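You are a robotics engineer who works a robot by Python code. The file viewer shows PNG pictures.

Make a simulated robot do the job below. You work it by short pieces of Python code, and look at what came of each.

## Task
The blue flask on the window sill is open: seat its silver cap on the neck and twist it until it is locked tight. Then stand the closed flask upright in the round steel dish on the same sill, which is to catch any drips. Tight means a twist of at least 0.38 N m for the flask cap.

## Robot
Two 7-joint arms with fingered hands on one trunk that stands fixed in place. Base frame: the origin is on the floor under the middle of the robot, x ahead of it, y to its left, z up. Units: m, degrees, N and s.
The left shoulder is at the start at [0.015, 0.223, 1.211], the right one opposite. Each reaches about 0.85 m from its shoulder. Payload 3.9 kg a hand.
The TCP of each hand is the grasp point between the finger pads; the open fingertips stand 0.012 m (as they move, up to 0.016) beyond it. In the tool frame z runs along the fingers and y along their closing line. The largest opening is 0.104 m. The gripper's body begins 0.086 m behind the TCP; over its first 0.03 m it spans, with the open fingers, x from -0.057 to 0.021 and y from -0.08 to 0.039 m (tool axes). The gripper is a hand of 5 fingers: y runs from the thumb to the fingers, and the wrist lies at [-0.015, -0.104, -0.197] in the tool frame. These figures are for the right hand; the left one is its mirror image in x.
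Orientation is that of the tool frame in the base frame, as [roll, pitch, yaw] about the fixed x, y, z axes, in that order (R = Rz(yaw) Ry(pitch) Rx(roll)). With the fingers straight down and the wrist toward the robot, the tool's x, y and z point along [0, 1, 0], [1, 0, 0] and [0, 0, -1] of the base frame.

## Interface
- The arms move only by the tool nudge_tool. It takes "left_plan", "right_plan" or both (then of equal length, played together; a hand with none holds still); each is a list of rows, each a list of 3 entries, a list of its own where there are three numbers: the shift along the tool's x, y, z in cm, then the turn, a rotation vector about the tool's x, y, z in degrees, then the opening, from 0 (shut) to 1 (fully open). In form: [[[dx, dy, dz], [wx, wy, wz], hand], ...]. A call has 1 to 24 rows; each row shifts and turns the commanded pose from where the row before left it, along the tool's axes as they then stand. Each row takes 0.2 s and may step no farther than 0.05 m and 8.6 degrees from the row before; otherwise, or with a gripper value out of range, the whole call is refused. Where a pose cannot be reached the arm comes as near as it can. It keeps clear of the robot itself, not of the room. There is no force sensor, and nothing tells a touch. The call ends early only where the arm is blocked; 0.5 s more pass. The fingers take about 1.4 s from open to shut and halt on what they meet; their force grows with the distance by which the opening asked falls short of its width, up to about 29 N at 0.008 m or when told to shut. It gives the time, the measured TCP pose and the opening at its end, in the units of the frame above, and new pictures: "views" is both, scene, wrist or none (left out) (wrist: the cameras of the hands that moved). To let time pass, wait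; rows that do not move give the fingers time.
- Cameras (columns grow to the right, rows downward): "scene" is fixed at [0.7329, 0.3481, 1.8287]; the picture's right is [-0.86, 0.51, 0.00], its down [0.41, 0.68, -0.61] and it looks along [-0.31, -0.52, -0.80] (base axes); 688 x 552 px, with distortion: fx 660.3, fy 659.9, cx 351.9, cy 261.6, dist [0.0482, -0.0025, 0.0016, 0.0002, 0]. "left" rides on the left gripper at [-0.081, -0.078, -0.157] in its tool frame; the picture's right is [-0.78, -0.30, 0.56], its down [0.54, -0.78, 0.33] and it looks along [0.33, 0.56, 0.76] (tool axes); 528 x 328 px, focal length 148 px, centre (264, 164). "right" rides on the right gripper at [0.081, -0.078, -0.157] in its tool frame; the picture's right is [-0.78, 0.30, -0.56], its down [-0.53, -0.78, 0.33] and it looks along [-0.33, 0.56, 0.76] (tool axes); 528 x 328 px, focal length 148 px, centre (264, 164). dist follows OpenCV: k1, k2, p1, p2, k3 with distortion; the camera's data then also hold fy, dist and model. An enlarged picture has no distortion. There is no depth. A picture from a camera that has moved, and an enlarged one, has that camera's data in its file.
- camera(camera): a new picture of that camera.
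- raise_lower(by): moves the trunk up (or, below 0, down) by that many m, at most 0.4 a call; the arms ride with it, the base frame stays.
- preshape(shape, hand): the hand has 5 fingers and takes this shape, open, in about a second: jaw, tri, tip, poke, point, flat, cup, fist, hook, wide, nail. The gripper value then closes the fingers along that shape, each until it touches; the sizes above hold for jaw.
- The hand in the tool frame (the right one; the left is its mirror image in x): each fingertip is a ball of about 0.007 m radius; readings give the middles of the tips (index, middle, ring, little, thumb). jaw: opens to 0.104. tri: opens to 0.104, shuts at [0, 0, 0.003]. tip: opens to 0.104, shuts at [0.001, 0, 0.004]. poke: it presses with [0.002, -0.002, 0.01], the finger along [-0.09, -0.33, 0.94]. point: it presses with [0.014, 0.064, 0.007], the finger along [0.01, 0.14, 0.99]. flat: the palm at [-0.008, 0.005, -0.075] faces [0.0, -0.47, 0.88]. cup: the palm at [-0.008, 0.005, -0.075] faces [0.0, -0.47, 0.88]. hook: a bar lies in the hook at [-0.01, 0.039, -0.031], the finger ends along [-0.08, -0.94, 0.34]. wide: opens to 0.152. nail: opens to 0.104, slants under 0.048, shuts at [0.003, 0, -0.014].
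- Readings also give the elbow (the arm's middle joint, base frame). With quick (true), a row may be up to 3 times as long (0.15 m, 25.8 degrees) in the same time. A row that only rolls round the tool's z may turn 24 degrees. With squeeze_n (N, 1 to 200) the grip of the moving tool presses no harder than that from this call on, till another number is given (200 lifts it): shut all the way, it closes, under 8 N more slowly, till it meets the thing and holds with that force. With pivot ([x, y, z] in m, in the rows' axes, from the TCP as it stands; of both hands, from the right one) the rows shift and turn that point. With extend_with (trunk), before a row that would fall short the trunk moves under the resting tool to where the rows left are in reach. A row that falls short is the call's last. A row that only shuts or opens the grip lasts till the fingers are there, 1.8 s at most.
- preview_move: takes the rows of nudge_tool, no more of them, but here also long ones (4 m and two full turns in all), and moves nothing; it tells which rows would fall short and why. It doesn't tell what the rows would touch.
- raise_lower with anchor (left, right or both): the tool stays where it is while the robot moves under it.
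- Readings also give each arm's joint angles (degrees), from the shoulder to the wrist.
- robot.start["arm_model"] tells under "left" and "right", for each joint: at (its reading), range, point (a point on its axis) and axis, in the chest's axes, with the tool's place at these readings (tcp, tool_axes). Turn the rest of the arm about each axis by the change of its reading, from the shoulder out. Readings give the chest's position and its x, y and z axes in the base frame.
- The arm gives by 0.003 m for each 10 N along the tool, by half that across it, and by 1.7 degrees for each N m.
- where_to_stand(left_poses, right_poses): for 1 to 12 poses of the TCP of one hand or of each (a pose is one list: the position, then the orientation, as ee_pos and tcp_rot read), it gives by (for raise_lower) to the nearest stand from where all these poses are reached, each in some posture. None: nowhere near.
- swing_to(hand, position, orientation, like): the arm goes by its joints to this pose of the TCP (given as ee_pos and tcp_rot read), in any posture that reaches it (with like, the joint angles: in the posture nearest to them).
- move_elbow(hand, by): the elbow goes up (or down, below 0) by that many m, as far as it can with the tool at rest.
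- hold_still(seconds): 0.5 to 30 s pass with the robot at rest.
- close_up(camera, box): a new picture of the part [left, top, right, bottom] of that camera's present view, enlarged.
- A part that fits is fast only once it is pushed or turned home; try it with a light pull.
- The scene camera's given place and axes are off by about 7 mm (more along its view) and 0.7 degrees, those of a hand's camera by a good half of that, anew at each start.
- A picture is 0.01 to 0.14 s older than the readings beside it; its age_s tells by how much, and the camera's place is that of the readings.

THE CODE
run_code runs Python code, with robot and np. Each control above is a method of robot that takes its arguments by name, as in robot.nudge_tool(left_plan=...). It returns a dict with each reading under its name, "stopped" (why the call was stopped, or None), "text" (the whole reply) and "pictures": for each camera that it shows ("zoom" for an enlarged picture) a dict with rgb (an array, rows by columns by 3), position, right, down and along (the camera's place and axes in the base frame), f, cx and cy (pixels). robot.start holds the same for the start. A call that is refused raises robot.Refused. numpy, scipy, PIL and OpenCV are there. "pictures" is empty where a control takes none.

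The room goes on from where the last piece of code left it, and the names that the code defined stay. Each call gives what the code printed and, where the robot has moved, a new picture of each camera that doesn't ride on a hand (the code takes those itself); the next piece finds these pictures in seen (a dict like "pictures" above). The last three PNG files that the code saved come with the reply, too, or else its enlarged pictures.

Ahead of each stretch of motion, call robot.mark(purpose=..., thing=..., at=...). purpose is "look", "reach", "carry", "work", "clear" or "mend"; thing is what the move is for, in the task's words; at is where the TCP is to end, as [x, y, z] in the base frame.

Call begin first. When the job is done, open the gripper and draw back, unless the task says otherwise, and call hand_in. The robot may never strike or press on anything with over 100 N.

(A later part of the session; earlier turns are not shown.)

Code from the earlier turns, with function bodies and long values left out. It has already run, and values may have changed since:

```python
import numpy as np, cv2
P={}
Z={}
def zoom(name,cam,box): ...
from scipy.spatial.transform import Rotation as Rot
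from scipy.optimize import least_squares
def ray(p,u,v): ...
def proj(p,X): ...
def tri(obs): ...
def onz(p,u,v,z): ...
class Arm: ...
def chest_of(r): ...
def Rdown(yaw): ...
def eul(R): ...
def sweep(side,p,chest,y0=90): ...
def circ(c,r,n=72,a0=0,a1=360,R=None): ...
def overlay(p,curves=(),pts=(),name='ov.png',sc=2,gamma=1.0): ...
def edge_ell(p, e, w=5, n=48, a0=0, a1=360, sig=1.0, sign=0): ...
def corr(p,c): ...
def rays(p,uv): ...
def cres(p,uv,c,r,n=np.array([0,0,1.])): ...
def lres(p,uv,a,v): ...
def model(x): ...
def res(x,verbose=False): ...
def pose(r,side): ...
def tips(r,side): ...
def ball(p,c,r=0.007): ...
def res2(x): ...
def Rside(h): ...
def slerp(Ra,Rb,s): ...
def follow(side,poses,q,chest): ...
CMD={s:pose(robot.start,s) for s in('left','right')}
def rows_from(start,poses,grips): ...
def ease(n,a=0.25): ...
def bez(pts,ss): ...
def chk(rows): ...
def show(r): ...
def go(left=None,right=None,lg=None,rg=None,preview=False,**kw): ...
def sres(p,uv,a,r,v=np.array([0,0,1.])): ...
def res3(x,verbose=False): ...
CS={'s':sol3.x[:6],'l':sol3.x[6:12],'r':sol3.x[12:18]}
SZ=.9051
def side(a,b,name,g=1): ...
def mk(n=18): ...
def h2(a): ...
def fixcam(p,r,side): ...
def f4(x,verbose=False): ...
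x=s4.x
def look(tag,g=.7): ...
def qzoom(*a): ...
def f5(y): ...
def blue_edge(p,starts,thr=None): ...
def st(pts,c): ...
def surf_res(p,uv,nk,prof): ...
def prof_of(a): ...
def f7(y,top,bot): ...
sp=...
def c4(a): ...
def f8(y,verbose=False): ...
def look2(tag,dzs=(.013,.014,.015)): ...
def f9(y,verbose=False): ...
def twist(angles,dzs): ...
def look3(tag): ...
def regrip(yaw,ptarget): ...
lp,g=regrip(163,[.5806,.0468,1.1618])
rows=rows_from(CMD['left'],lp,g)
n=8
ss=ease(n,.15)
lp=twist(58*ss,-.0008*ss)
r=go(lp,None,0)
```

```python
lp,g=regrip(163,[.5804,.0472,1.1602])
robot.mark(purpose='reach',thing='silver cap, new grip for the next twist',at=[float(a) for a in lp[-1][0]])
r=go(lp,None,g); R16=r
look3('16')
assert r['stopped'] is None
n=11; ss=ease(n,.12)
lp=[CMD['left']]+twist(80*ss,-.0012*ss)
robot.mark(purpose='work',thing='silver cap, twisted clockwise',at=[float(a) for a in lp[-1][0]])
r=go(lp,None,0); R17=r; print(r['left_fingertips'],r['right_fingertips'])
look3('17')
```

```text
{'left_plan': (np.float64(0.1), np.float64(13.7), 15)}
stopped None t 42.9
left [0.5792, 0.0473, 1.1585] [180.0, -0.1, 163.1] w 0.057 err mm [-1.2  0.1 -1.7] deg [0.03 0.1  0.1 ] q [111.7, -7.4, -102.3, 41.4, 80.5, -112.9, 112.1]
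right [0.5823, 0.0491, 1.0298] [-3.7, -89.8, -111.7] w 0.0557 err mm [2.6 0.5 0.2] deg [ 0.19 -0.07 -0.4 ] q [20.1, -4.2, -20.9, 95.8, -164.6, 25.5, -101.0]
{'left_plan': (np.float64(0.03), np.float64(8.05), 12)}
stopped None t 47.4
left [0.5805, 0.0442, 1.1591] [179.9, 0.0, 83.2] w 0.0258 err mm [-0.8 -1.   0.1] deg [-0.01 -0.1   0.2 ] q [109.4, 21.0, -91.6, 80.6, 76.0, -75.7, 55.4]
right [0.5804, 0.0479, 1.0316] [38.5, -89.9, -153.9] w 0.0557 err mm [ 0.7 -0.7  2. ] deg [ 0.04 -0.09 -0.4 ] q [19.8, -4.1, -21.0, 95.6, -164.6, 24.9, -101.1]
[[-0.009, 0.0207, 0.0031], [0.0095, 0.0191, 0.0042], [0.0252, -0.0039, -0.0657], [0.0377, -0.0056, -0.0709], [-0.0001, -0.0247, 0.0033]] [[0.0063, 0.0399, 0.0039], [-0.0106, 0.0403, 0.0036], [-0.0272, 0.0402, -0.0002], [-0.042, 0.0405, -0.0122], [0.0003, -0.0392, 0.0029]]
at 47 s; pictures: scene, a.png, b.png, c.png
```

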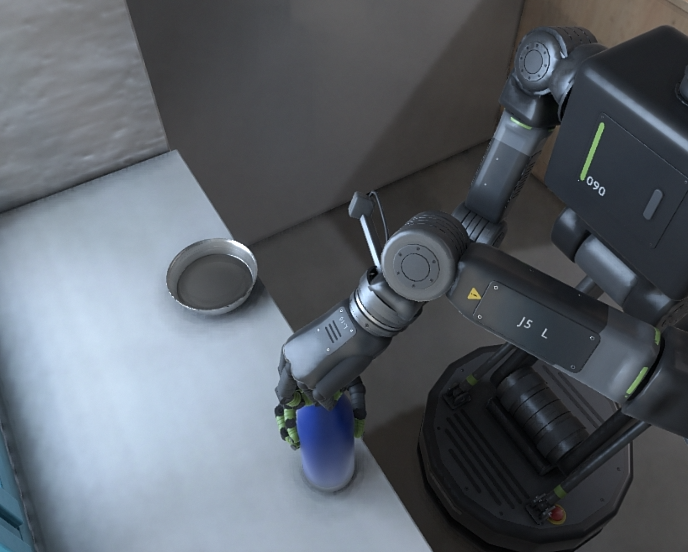

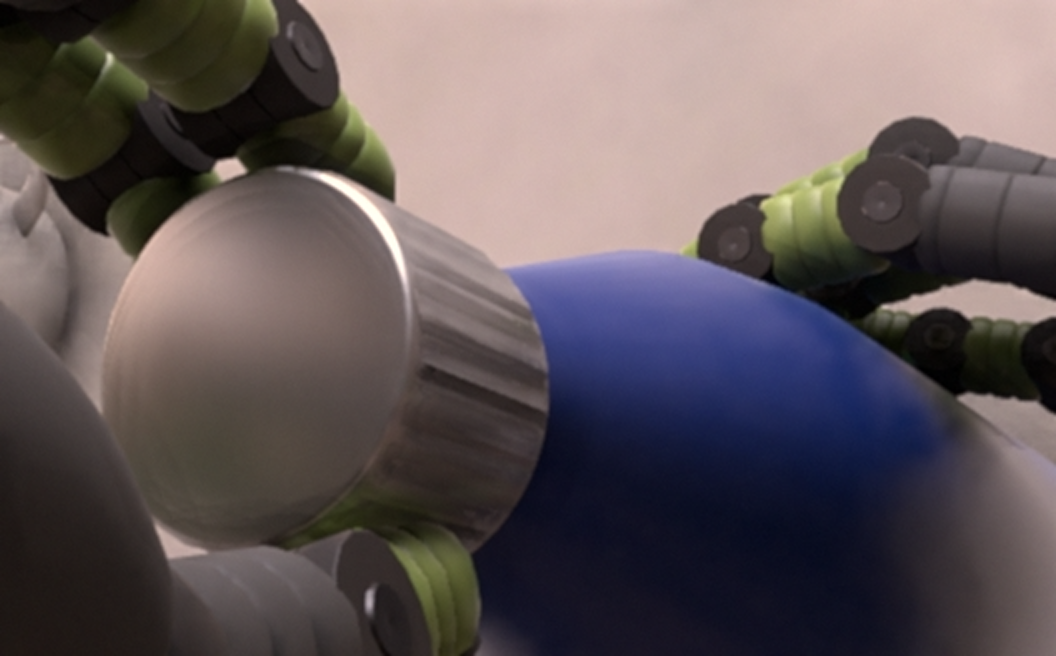

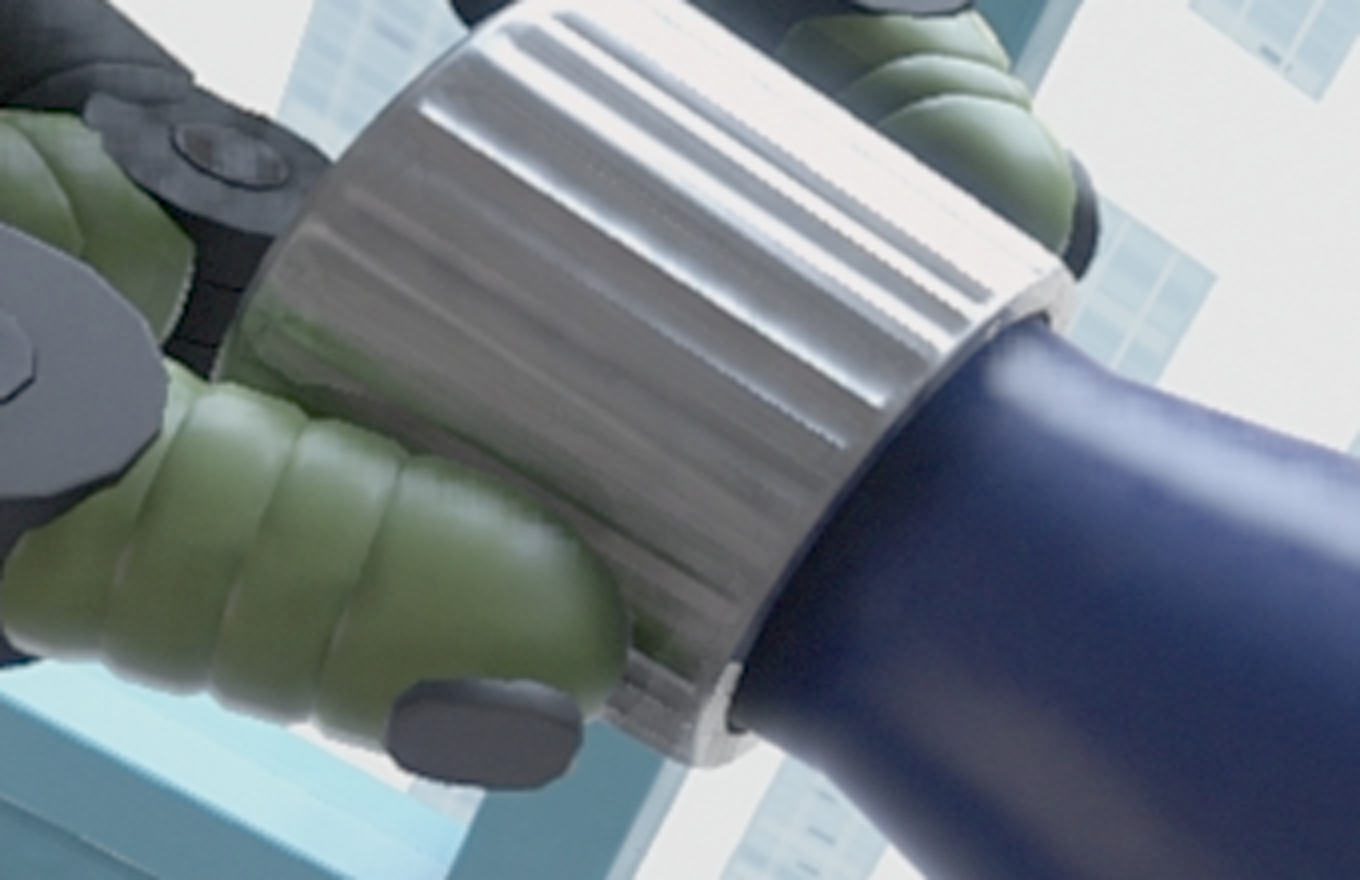

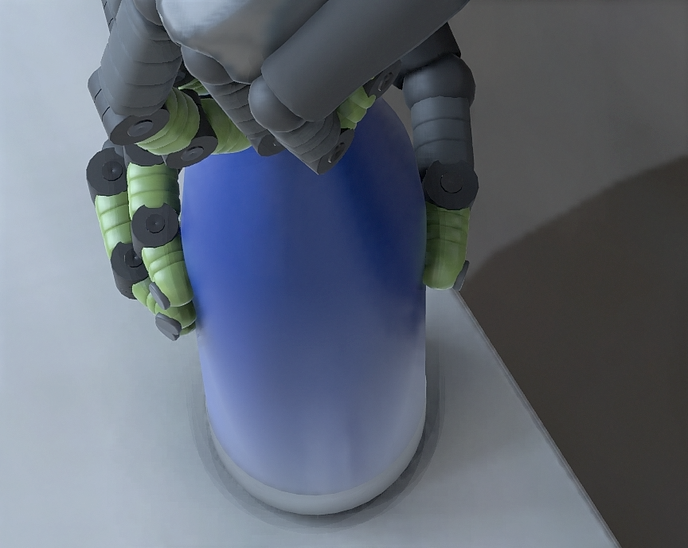

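```python
n=11; ss=ease(n,.12)
lp=twist(83*ss,-.001*ss)
robot.mark(purpose='work',thing='silver cap, twisted clockwise',at=[float(a) for a in lp[-1][0]])
r=go(lp,None,0); R18=r; print(r['left_fingertips'],r['right_fingertips'])
look3('18')
```

```text
{'left_plan': (np.float64(0.03), np.float64(8.35), 11)}
stopped None t 50.1
left [0.5787, 0.0438, 1.1573] [179.9, 0.2, -0.1] w 0.0257 err mm [-0.6 -0.2 -0.7] deg [-0.1  0.2 -0.1] q [98.3, 12.9, -71.7, 43.9, 111.9, -88.4, -54.8]
right [0.5802, 0.0484, 1.0316] [93.9, -89.7, 150.6] w 0.0557 err mm [ 0.5 -0.2  2. ] deg [-0.15 -0.26 -0.5 ] q [19.7, -4.0, -21.0, 95.4, -164.7, 24.5, -101.2]
[[-0.009, 0.0207, 0.0031], [0.0099, 0.0201, 0.0037], [0.0252, -0.0039, -0.0657], [0.0377, -0.0056, -0.0709], [-0.0001, -0.0247, 0.0033]] [[0.0064, 0.0389, 0.0038], [-0.0106, 0.0403, 0.0036], [-0.0272, 0.0402, -0.0002], [-0.0415, 0.0413, -0.0117], [0.0003, -0.0392, 0.0029]]
at 50 s; pictures: scene, a.png, b.png, c.png
```

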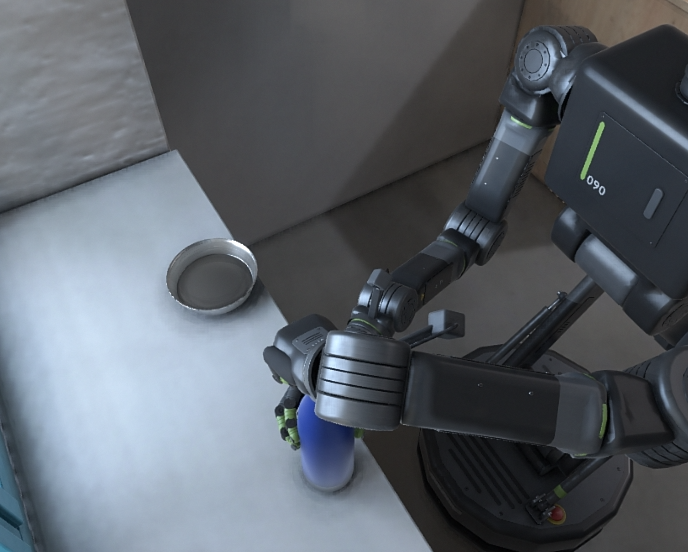

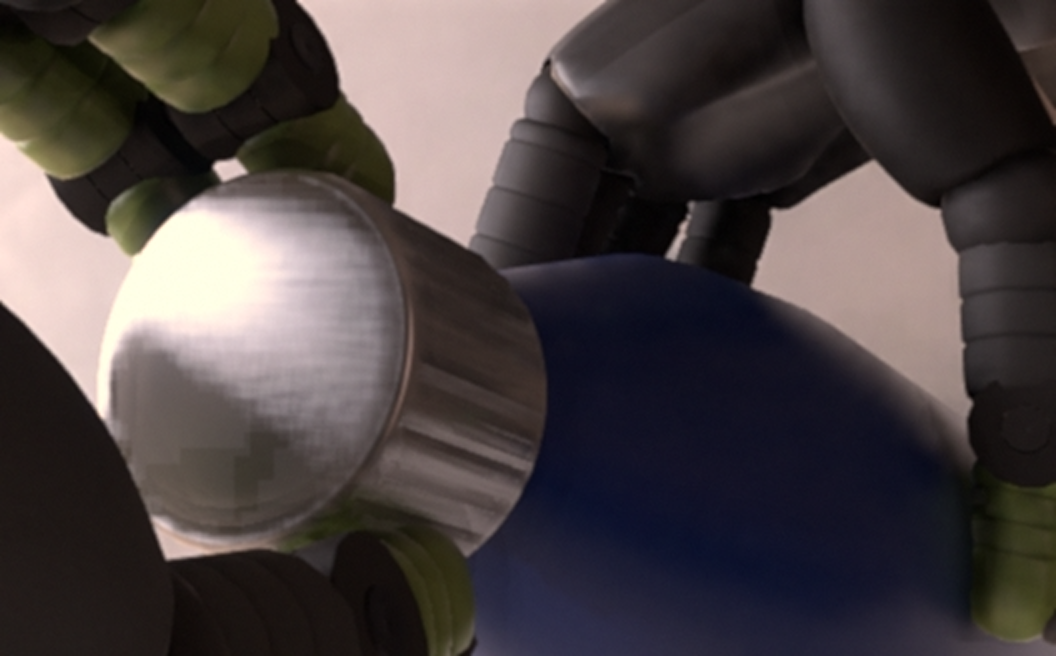

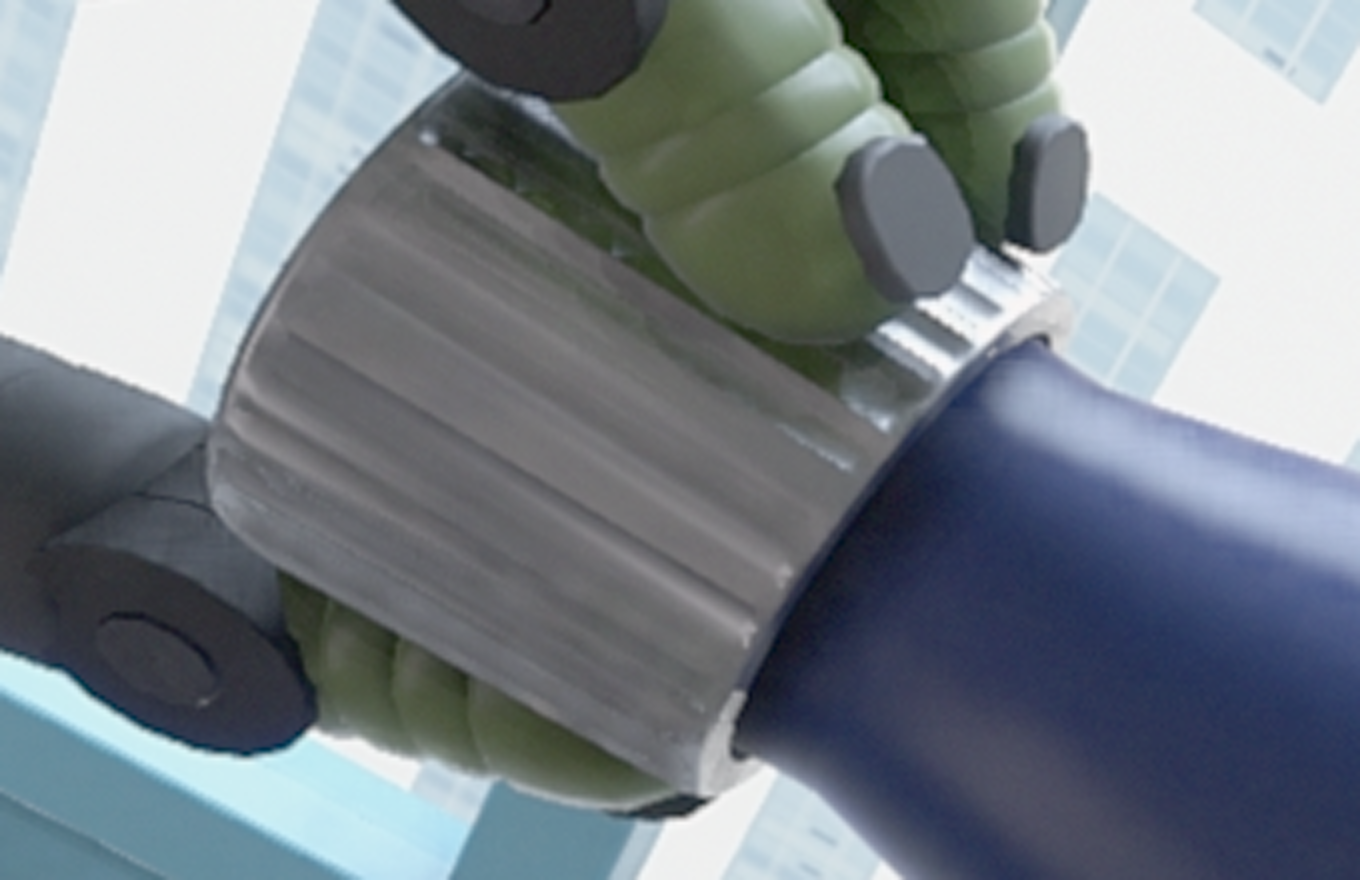

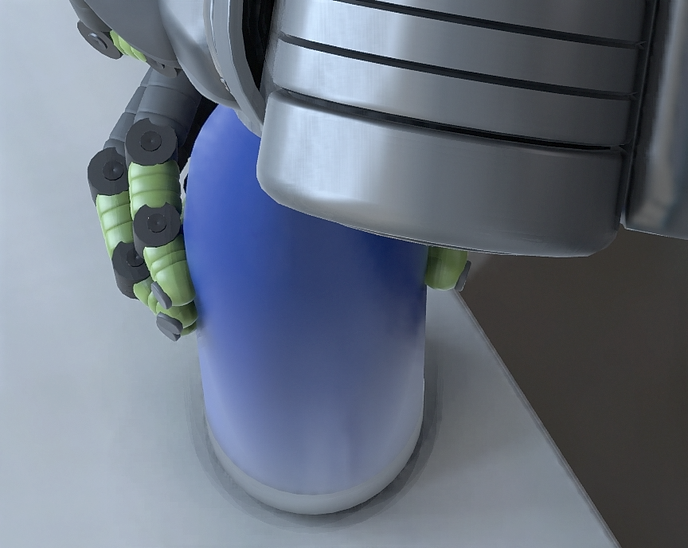

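```python
lp,g=regrip(163,[.5804,.0472,1.1586])
robot.mark(purpose='reach',thing='silver cap, new grip for the next twist',at=[float(a) for a in lp[-1][0]])
r=go(lp,None,g); R19=r
look3('19')
assert r['stopped'] is None
n=11; ss=ease(n,.12)
lp=[CMD['left']]+twist(80*ss,-.001*ss)
robot.mark(purpose='work',thing='silver cap, twisted clockwise',at=[float(a) for a in lp[-1][0]])
r=go(lp,None,0); R20=r; print(r['left_fingertips'],r['right_fingertips'])
look3('20')
```

```text
{'left_plan': (np.float64(0.09), np.float64(13.7), 15)}
stopped None t 55.5
left [0.5789, 0.0473, 1.1564] [-180.0, -0.1, 162.9] w 0.0576 err mm [-1.5  0.1 -2.2] deg [ 0.03  0.1  -0.1 ] q [110.8, -6.9, -100.9, 42.3, 79.0, -113.2, 112.6]
right [0.5805, 0.0479, 1.0314] [85.1, -89.8, 159.6] w 0.0557 err mm [ 0.8 -0.7  1.8] deg [-0.07 -0.19 -0.3 ] q [20.0, -4.0, -21.0, 95.4, -164.4, 24.9, -101.1]
{'left_plan': (np.float64(0.03), np.float64(8.05), 12)}
stopped None t 59.6
left [0.5817, 0.0452, 1.1577] [179.8, -0.1, 82.9] w 0.0195 err mm [0.4 0.  0.1] deg [ 0.07 -0.21 -0.1 ] q [110.2, 20.9, -93.4, 80.4, 77.0, -74.2, 55.3]
right [0.5792, 0.0476, 1.0341] [35.9, -89.4, -151.8] w 0.0553 err mm [-0.5 -1.   4.5] deg [ 0.29 -0.53 -0.9 ] q [19.4, -4.5, -20.6, 96.0, -165.1, 24.6, -101.1]
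[[-0.0089, 0.0117, 0.0005], [0.0088, 0.0086, 0.0001], [0.0244, -0.0035, -0.0649], [0.0371, -0.006, -0.0708], [0.0112, 0.0003, -0.0063]] [[0.0057, 0.0376, 0.0042], [-0.0112, 0.0385, 0.0029], [-0.0272, 0.0399, 0.0009], [-0.0436, 0.0402, -0.0114], [-0.0009, -0.0402, 0.0031]]
at 60 s; pictures: scene, a.png, b.png, c.png
```

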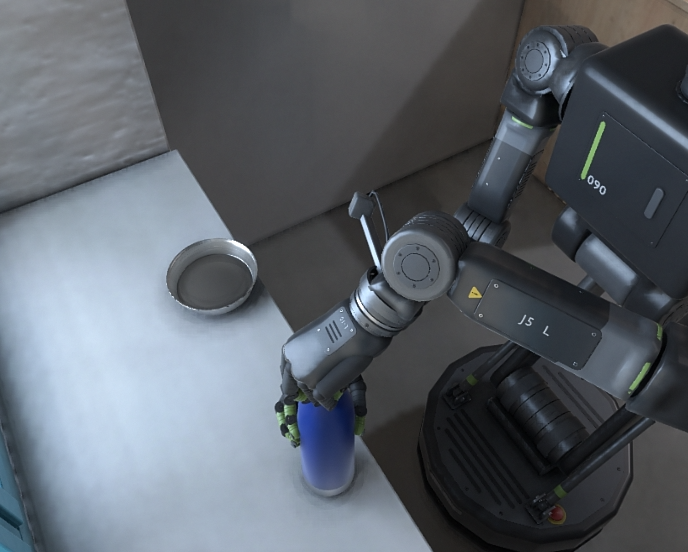

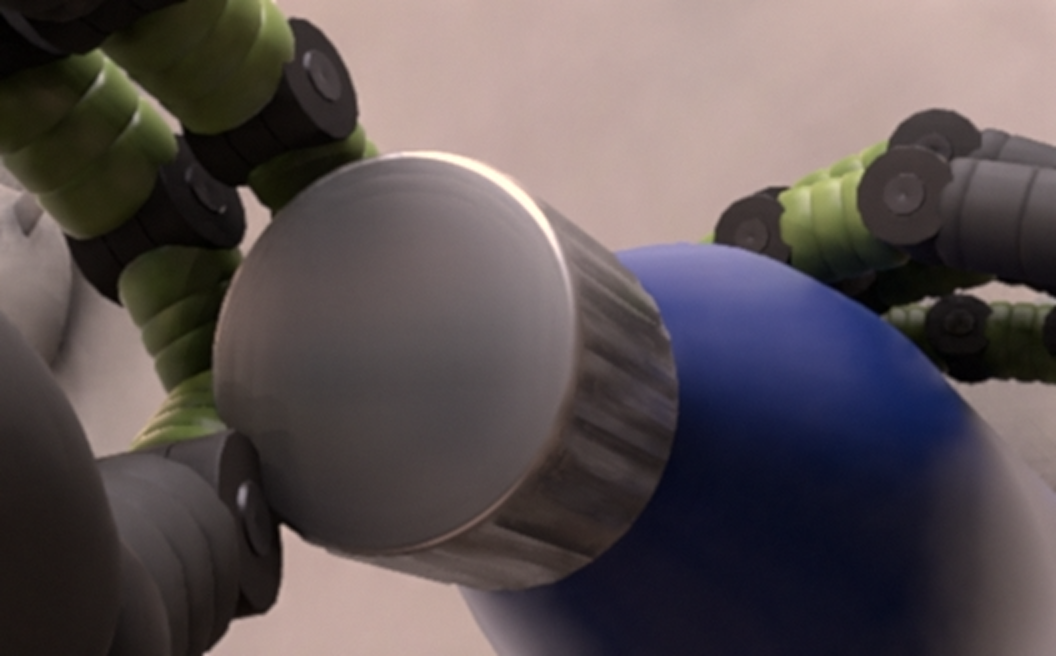

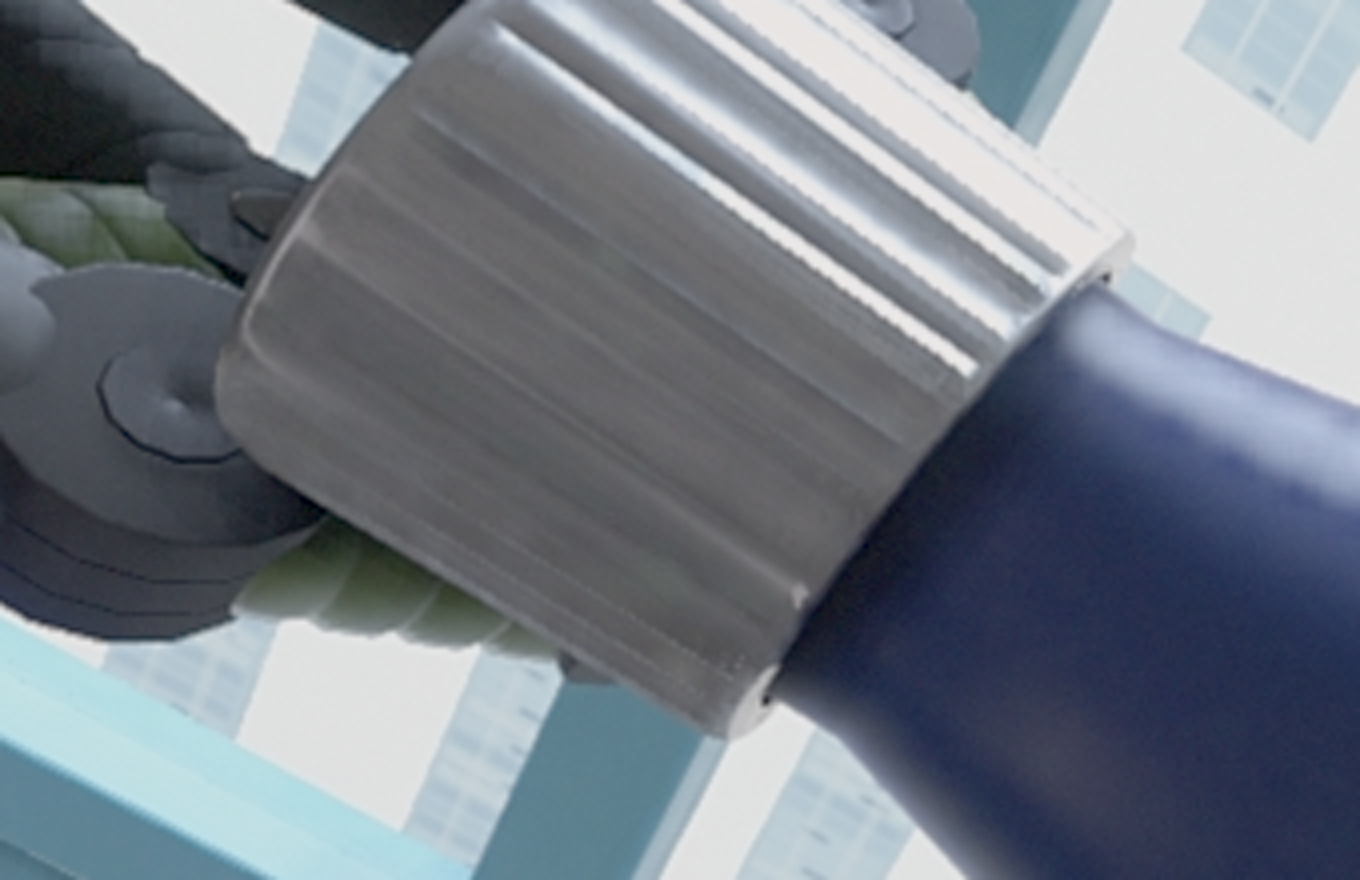

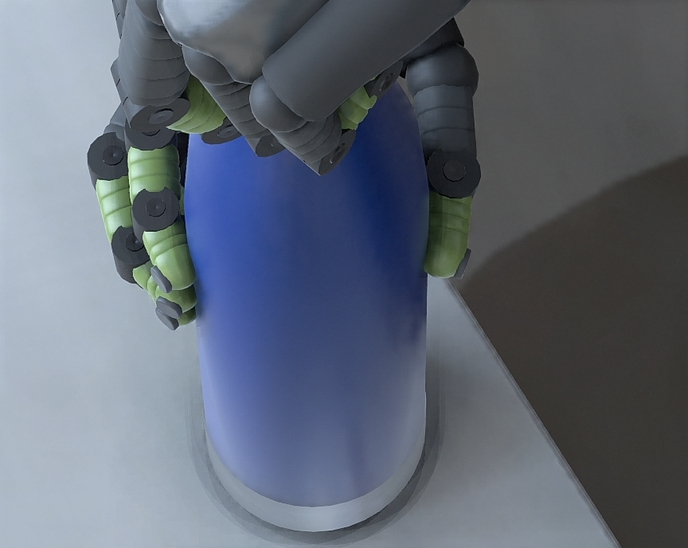

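```python
print(R20['text'])
for c in('left','right'):
    r=robot.camera(camera=c); P[c+'20']=r['pictures'][c]; overlay(r['pictures'][c],name=c+'20.png',gamma=.7)
qzoom('r20f','right',[125,90,335,255]); overlay(Z['r20f'],name='c.png',gamma=.6)
```

```text
clock: 59.6
left_ee_pos: [0.5817, 0.0452, 1.1577]
left_tcp_rot: [179.8, -0.1, 82.9]
left_width: 0.0195
left_shape: tri
left_fingertips: [[-0.0089, 0.0117, 0.0005], [0.0088, 0.0086, 0.0001], [0.0244, -0.0035, -0.0649], [0.0371, -0.006, -0.0708], [0.0112, 0.0003, -0.0063]]
left_joint angles: [110.2, 20.9, -93.4, 80.4, 77.0, -74.2, 55.3]
left_elbow: [0.3113, 0.3238, 1.3147]
right_ee_pos: [0.5792, 0.0476, 1.0341]
right_tcp_rot: [35.9, -89.4, -151.8]
right_width: 0.0553
right_shape: jaw
right_fingertips: [[0.0057, 0.0376, 0.0042], [-0.0112, 0.0385, 0.0029], [-0.0272, 0.0399, 0.0009], [-0.0436, 0.0402, -0.0114], [-0.0009, -0.0402, 0.0031]]
right_joint angles: [19.4, -4.5, -20.6, 96.0, -165.1, 24.6, -101.1]
right_elbow: [0.1354, -0.1912, 0.91]
left joints allow a turn about the tool's z of: [100.0, -90.0]
trunk travel left (down, up): [-0.325, 0.066]
chest position: [-0.0246, 0.0005, 1.2134]
chest axes: [[0.9999, 0.0, -0.0168], [0.0, 1.0, -0.0003], [0.0168, 0.0003, 0.9999]]
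at 60 s; pictures: right20.png, r20f.png, c.png
```

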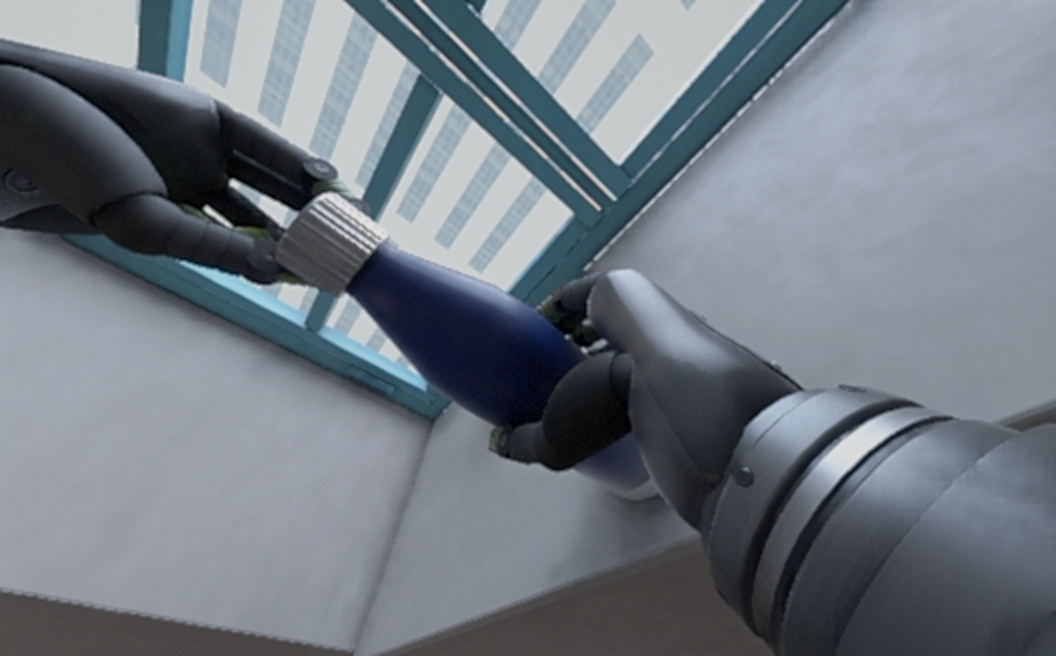

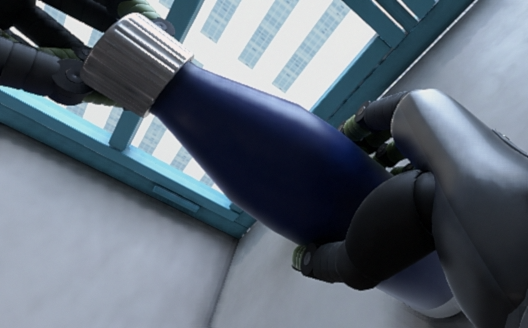

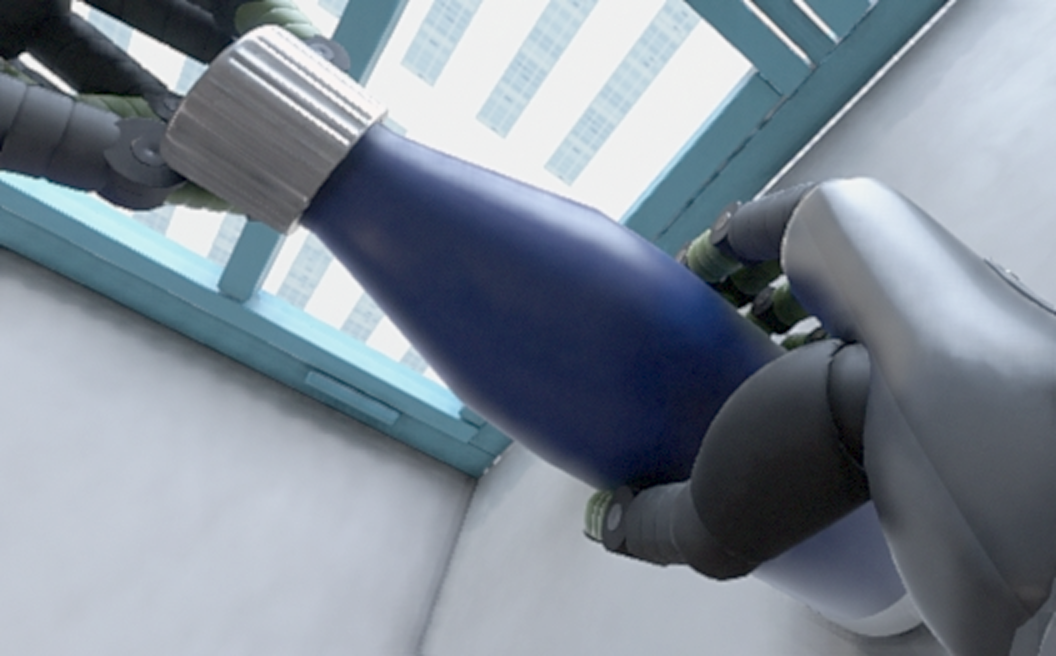

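```python
def c4b(a): return (np.array(a,float)+.5)/4-.5+[140,100]
CL=CS['l']+x[:6]; CR=CS['r']+x[6:12]
def cams(tag,r): 
    return corr(fixcam(Z['l'+tag],r,'left'),CL),corr(fixcam(Z['r'+tag],r,'right'),CR),corr(Z['s'+tag],CS['s'])
def surf_res2(p,uv,top,n_,prof):
    o,d=rays(p,uv); hs=np.linspace(-.25,0,501); rr=np.interp(hs,prof[0],prof[1])
    t=(hs[None,:]+(top-o)@n_)/(d@n_)[:,None]; X=o+t[...,None]*d[:,None,:]-top-hs[None,:,None]*n_
    return (np.linalg.norm(X,axis=2)-rr).min(1)
PROF=prof_of(sp.x)
def fitflask(ql_,qr_,qs_,o,verbose=True):
    def f(y,vb=False):
        top=y[:3]; n_=np.array([y[3],y[4],1.]);n_/=np.linalg.norm(n_); cb=top-y[5]*n_
        a=corr(ql_,np.r_[y[6:9],0,0,0]); b=corr(qr_,np.r_[y[9:12],0,0,0]); parts={}
        if 'lt' in o: parts['lt']=cres(a,o['lt'],cb+.0269*n_,.0191,n_)/.0004
        if 'lb' in o: parts['lb']=cres(a,o['lb'],cb,.0193,n_)/.0003
        if 'lf' in o: parts['lf']=surf_res2(a,o['lf'],top,n_,PROF)/.0005
        if 'rt' in o: parts['rt']=cres(b,o['rt'],cb+.0269*n_,.0191,n_)/.0002
        if 'rb' in o: parts['rb']=cres(b,o['rb'],cb,.0193,n_)/.0002
        if 'rs' in o: parts['rs']=sres(b,o['rs'],cb,.0195,n_)/.0002
        if 'rf' in o: parts['rf']=surf_res2(b,o['rf'],top,n_,PROF)/.0004
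        if 'sb' in o: parts['sb']=cres(qs_,o['sb'],top-.248*n_+SOFF,.036,n_)/.0005
        if 'sf' in o: parts['sf']=surf_res2(qs_,o['sf'],top+SOFF,n_,PROF)/.0005
        parts['ground']=np.array([(top[2]-.2503*n_[2]-.035*np.hypot(y[3],y[4])-SZ)/.0005])
        if vb:
            for k,v_ in parts.items(): print(k,np.round(v_.mean(),1),np.round(v_.std(),1),end=' | ')
        return np.concatenate(list(parts.values())+[y[6:12]/.001])
    s=least_squares(f,np.r_[.58,.043,1.155,1e-3,1e-3,.013,np.zeros(6)],x_scale=.001,loss='soft_l1'); y=s.x
    if verbose:
        f(y,True); n_=np.array([y[3],y[4],1.]);n_/=np.linalg.norm(n_)
        print('\ntop',y[:3],'tilt',np.degrees(y[3:5]),'depth',y[5],'base',y[:3]-.2503*n_,'cap mid',y[:3]+(.0135-y[5])*n_,'cam',y[6:])
    return y
SOFF=np.zeros(3)
o18=dict(lt=h2([(100,390),(130,262),(200,195),(290,170),(370,215),(408,310),(390,430),(330,510),(230,543)]),lb=h2([(490,262),(525,305),(546,390),(535,460),(490,535)]),
  lf=h2([(560,262),(630,253),(700,268),(780,303),(860,352),(930,400)]),
  rt=c4b([(462,72),(380,150),(300,245),(240,350),(207,460),(220,520)]),rb=c4b([(698,770),(715,797),(1075,325),(1060,290),(745,660),(830,525),(935,405)]),
  rs=c4b([(280,568),(480,680),(660,780),(1010,255)]),rf=c4b([(1150,404),(1250,435),(1350,466),(800,790),(850,830),(890,872),(1070,365)]),
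  sb=[(212,440),(240,485),(280,507),(320,513),(365,503),(400,478),(422,430)],sf=[(198,350),(203,400),(425,310),(424,370)])
y18=fitflask(*cams('18',R18),o18)
o20=dict(lt=h2([(214,360),(245,255),(320,180),(425,151),(520,190),(575,290),(560,420),(480,515),(380,554),(290,528)]),lb=h2([(640,280),(670,340),(677,410),(650,505),(590,565),(520,588)]),
  lf=h2([(650,246),(720,245),(790,265),(860,305),(920,350),(480,620)]),
  rt=c4b([(460,8),(400,72),(315,182),(250,290),(215,385),(228,432)]),rb=c4b([(718,735),(745,733),(1135,240),(1125,268),(775,670),(860,545),(965,410),(1060,300)]),
  rs=c4b([(330,515),(560,650),(700,728),(900,50),(1090,200)]),rf=c4b([(1180,335),(1270,370),(1350,402),(810,717),(880,780),(950,860),(1130,300)]),
  sb=[(207,455),(235,502),(275,525),(320,531),(365,521),(402,495),(424,445)],sf=[(197,340),(201,400),(427,310),(426,380)])
y20=fitflask(*cams('20',R20),o20)
```

```text
lt -0.1 1.0 | lb 0.6 0.2 | lf -0.4 0.7 | rt -0.1 0.2 | rb 0.2 0.7 | rs 0.0 0.4 | rf 0.1 0.3 | sb 0.1 1.2 | sf 0.1 1.0 | ground 0.3 0.0 | 
top [0.5766 0.0444 1.1562] tilt [-0.9742 -0.4192] depth 0.013391370202029382 base [0.5809 0.0462 0.9059] cap mid [0.5766 0.0444 1.1563] cam [ 0.0005 -0.0021  0.0006 -0.0002 -0.      0.    ]
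lt 0.3 0.8 | lb 0.5 0.5 | lf -1.2 1.3 | rt -3.1 1.4 | rb 0.5 6.4 | rs 2.7 1.3 | rf 0.9 0.7 | sb 0.5 1.1 | sf 0.3 0.5 | ground 0.6 0.0 | 
top [0.5717 0.0355 1.1578] tilt [-3.0085 -4.0303] depth 0.01343820103424919 base [0.5848 0.0531 0.9085] cap mid [0.5717 0.0355 1.1579] cam [-0.0037  0.0009  0.0013  0.0014  0.002  -0.0012]
at 60 s; pictures: none, as the robot has not moved
```

```python
def cres(p,uv,c,r,n=np.array([0,0,1.])):
    o,d=rays(p,uv); a=np.cross(n,[0,1.,0]);a/=np.linalg.norm(a);b=np.cross(n,a)
    th=np.linspace(0,2*np.pi,720,endpoint=False); U=np.cos(th)[:,None]*a+np.sin(th)[:,None]*b
    X=np.array(c)+r*U-o; dist=np.linalg.norm(np.cross(X[None],d[:,None]),axis=2); i=dist.argmin(1)
    tg=np.cross(n,U[i]); m=np.cross(d,tg); m/=np.linalg.norm(m,axis=1)[:,None]; m*=np.sign((m*U[i]).sum(1))[:,None]
    return -(m*X[i]).sum(1)
y18=fitflask(*cams('18',R18),o18)
y20=fitflask(*cams('20',R20),o20)
def showfit(y,cs,g=.6):
    top=y[:3]; n_=np.array([y[3],y[4],1.]);n_/=np.linalg.norm(n_); Rn=Rot.align_vectors([n_],[[0,0,1]])[0].as_matrix(); cb=top-y[5]*n_
    cv_=[circ(cb,.0193,R=Rn),circ(cb+.0269*n_,.0191,R=Rn),circ(top-.0695*n_,.0329,R=Rn),circ(top-.1*n_,.036,R=Rn),circ(top-.248*n_,.036,R=Rn)]
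    overlay(corr(cs[0],np.r_[y[6:9],0,0,0]),cv_,name='a.png',gamma=g);overlay(corr(cs[1],np.r_[y[9:12],0,0,0]),cv_,name='b.png',gamma=g);overlay(cs[2],cv_,name='c.png',sc=1)
showfit(y20,cams('20',R20))
```

```text
lt -0.1 0.9 | lb 0.6 0.2 | lf -0.4 0.7 | rt -0.1 0.2 | rb 0.3 0.8 | rs 0.0 0.4 | rf 0.1 0.3 | sb 0.1 1.2 | sf 0.1 1.0 | ground 0.3 0.0 | 
top [0.5766 0.0444 1.1561] tilt [-0.9762 -0.4165] depth 0.013386579750349967 base [0.5809 0.0462 0.9059] cap mid [0.5766 0.0444 1.1563] cam [ 0.0005 -0.0021  0.0006 -0.0002 -0.      0.    ]
lt -0.2 0.8 | lb 0.5 0.5 | lf -1.0 0.4 | rt -0.2 0.8 | rb -0.5 1.2 | rs -0.8 1.2 | rf 0.5 0.6 | sb 0.4 1.0 | sf 0.4 0.5 | ground -0.2 0.0 | 
top [0.5692 0.032  1.1576] tilt [-3.6408 -4.937 ] depth 0.013708830816208722 base [0.585  0.0534 0.9088] cap mid [0.5692 0.032  1.1574] cam [ 0.0001  0.0008  0.0001 -0.0008 -0.0006  0.0002]
at 60 s; pictures: a.png, b.png, c.png
```

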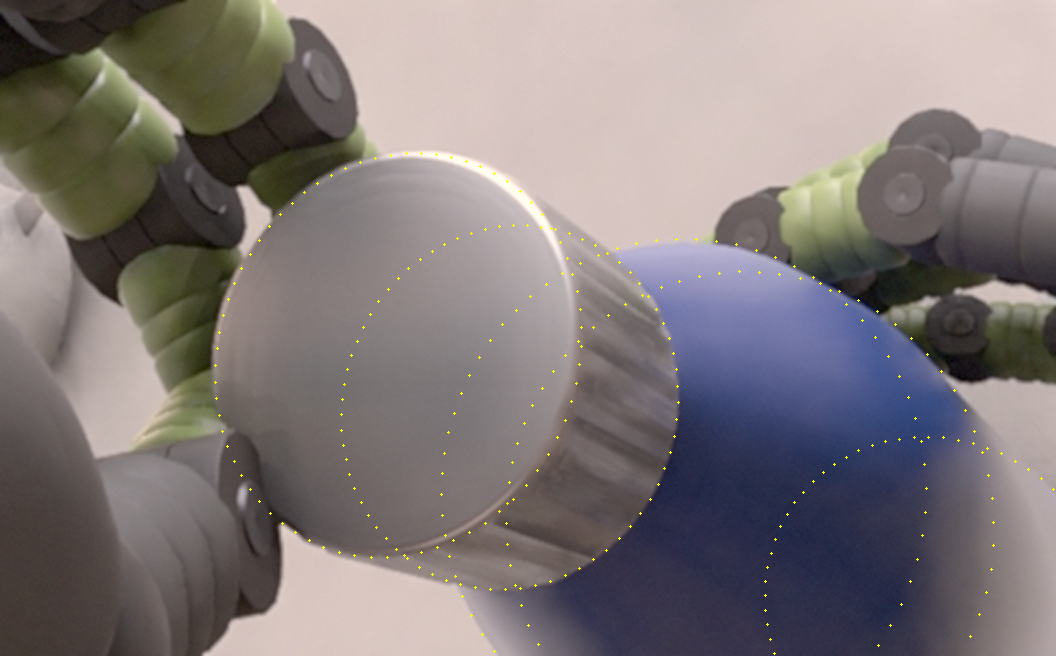

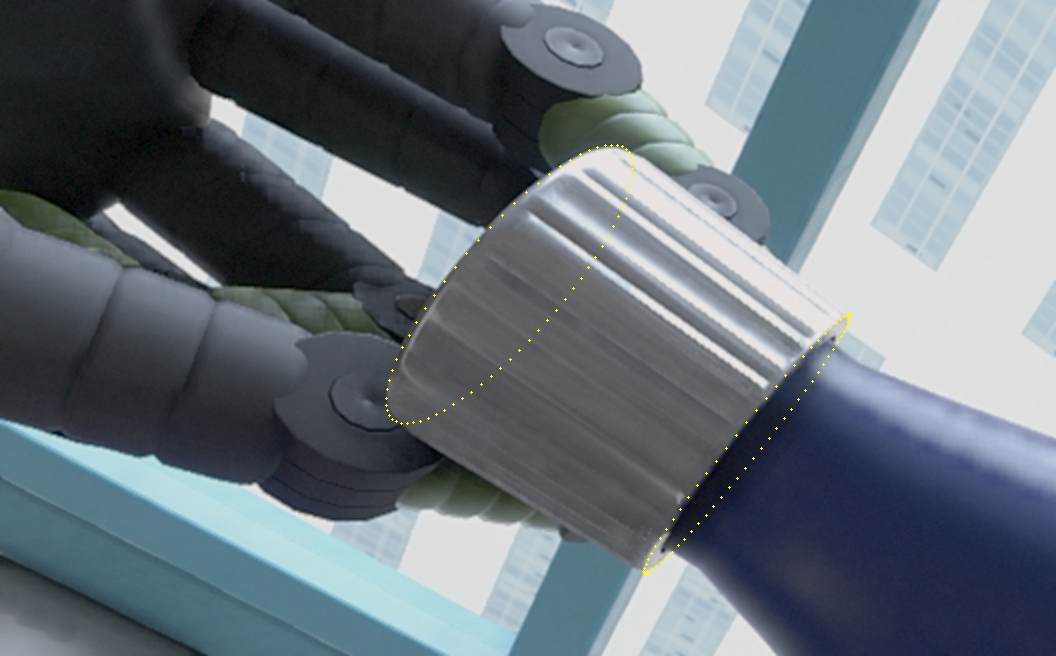

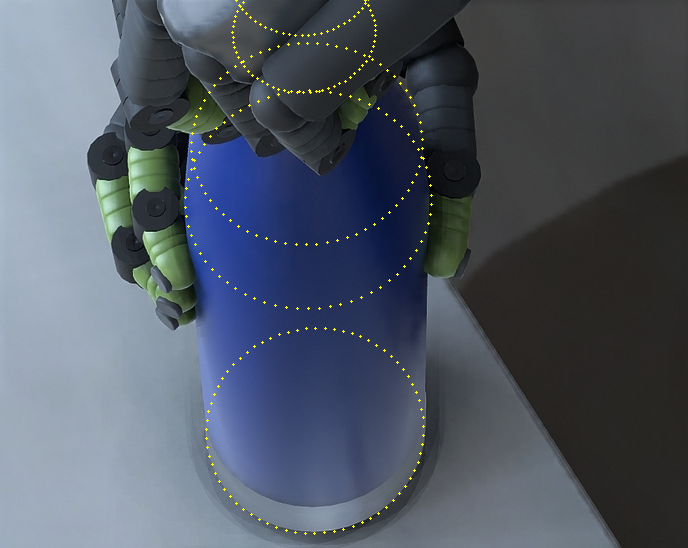

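```python
p,R=CMD['left']; d=R@np.array([.006,-.002,0])
robot.mark(purpose='mend',thing='left fingers off the silver cap',at=[float(a) for a in p+d])
r=go([(p+d*.6,R),(p+d,R),(p+d,R)],None,[0,.3,.78]); R21=r; print(r['left_fingertips'],r['right_fingertips'])
look3('21')
```

```text
{'left_plan': (np.float64(0.38), np.float64(0.0), 3)}
stopped None t 61.4
left [0.5798, 0.053, 1.1577] [-179.9, 0.1, 82.8] w 0.0801 err mm [-0.2  1.6  0.1] deg [-0.09  0.11 -0.2 ] q [110.1, 22.3, -93.1, 81.5, 77.3, -74.4, 54.9]
right [0.5833, 0.0497, 1.034] [96.0, -89.6, 148.7] w 0.0562 err mm [3.6 1.1 4.4] deg [-0.21 -0.34 -0.3 ] q [20.1, -3.9, -21.1, 95.3, -164.3, 24.6, -101.2]
[[-0.0086, 0.048, 0.0036], [0.0093, 0.0468, 0.0036], [0.0249, -0.0067, -0.0562], [0.0367, -0.0076, -0.0616], [-0.0008, -0.0478, 0.0029]] [[0.0063, 0.0392, 0.005], [-0.0116, 0.0401, 0.0043], [-0.0272, 0.0399, 0.0009], [-0.0436, 0.0402, -0.0114], [0.0014, -0.0384, 0.0032]]
at 61 s; pictures: scene, a.png, b.png, c.png
```

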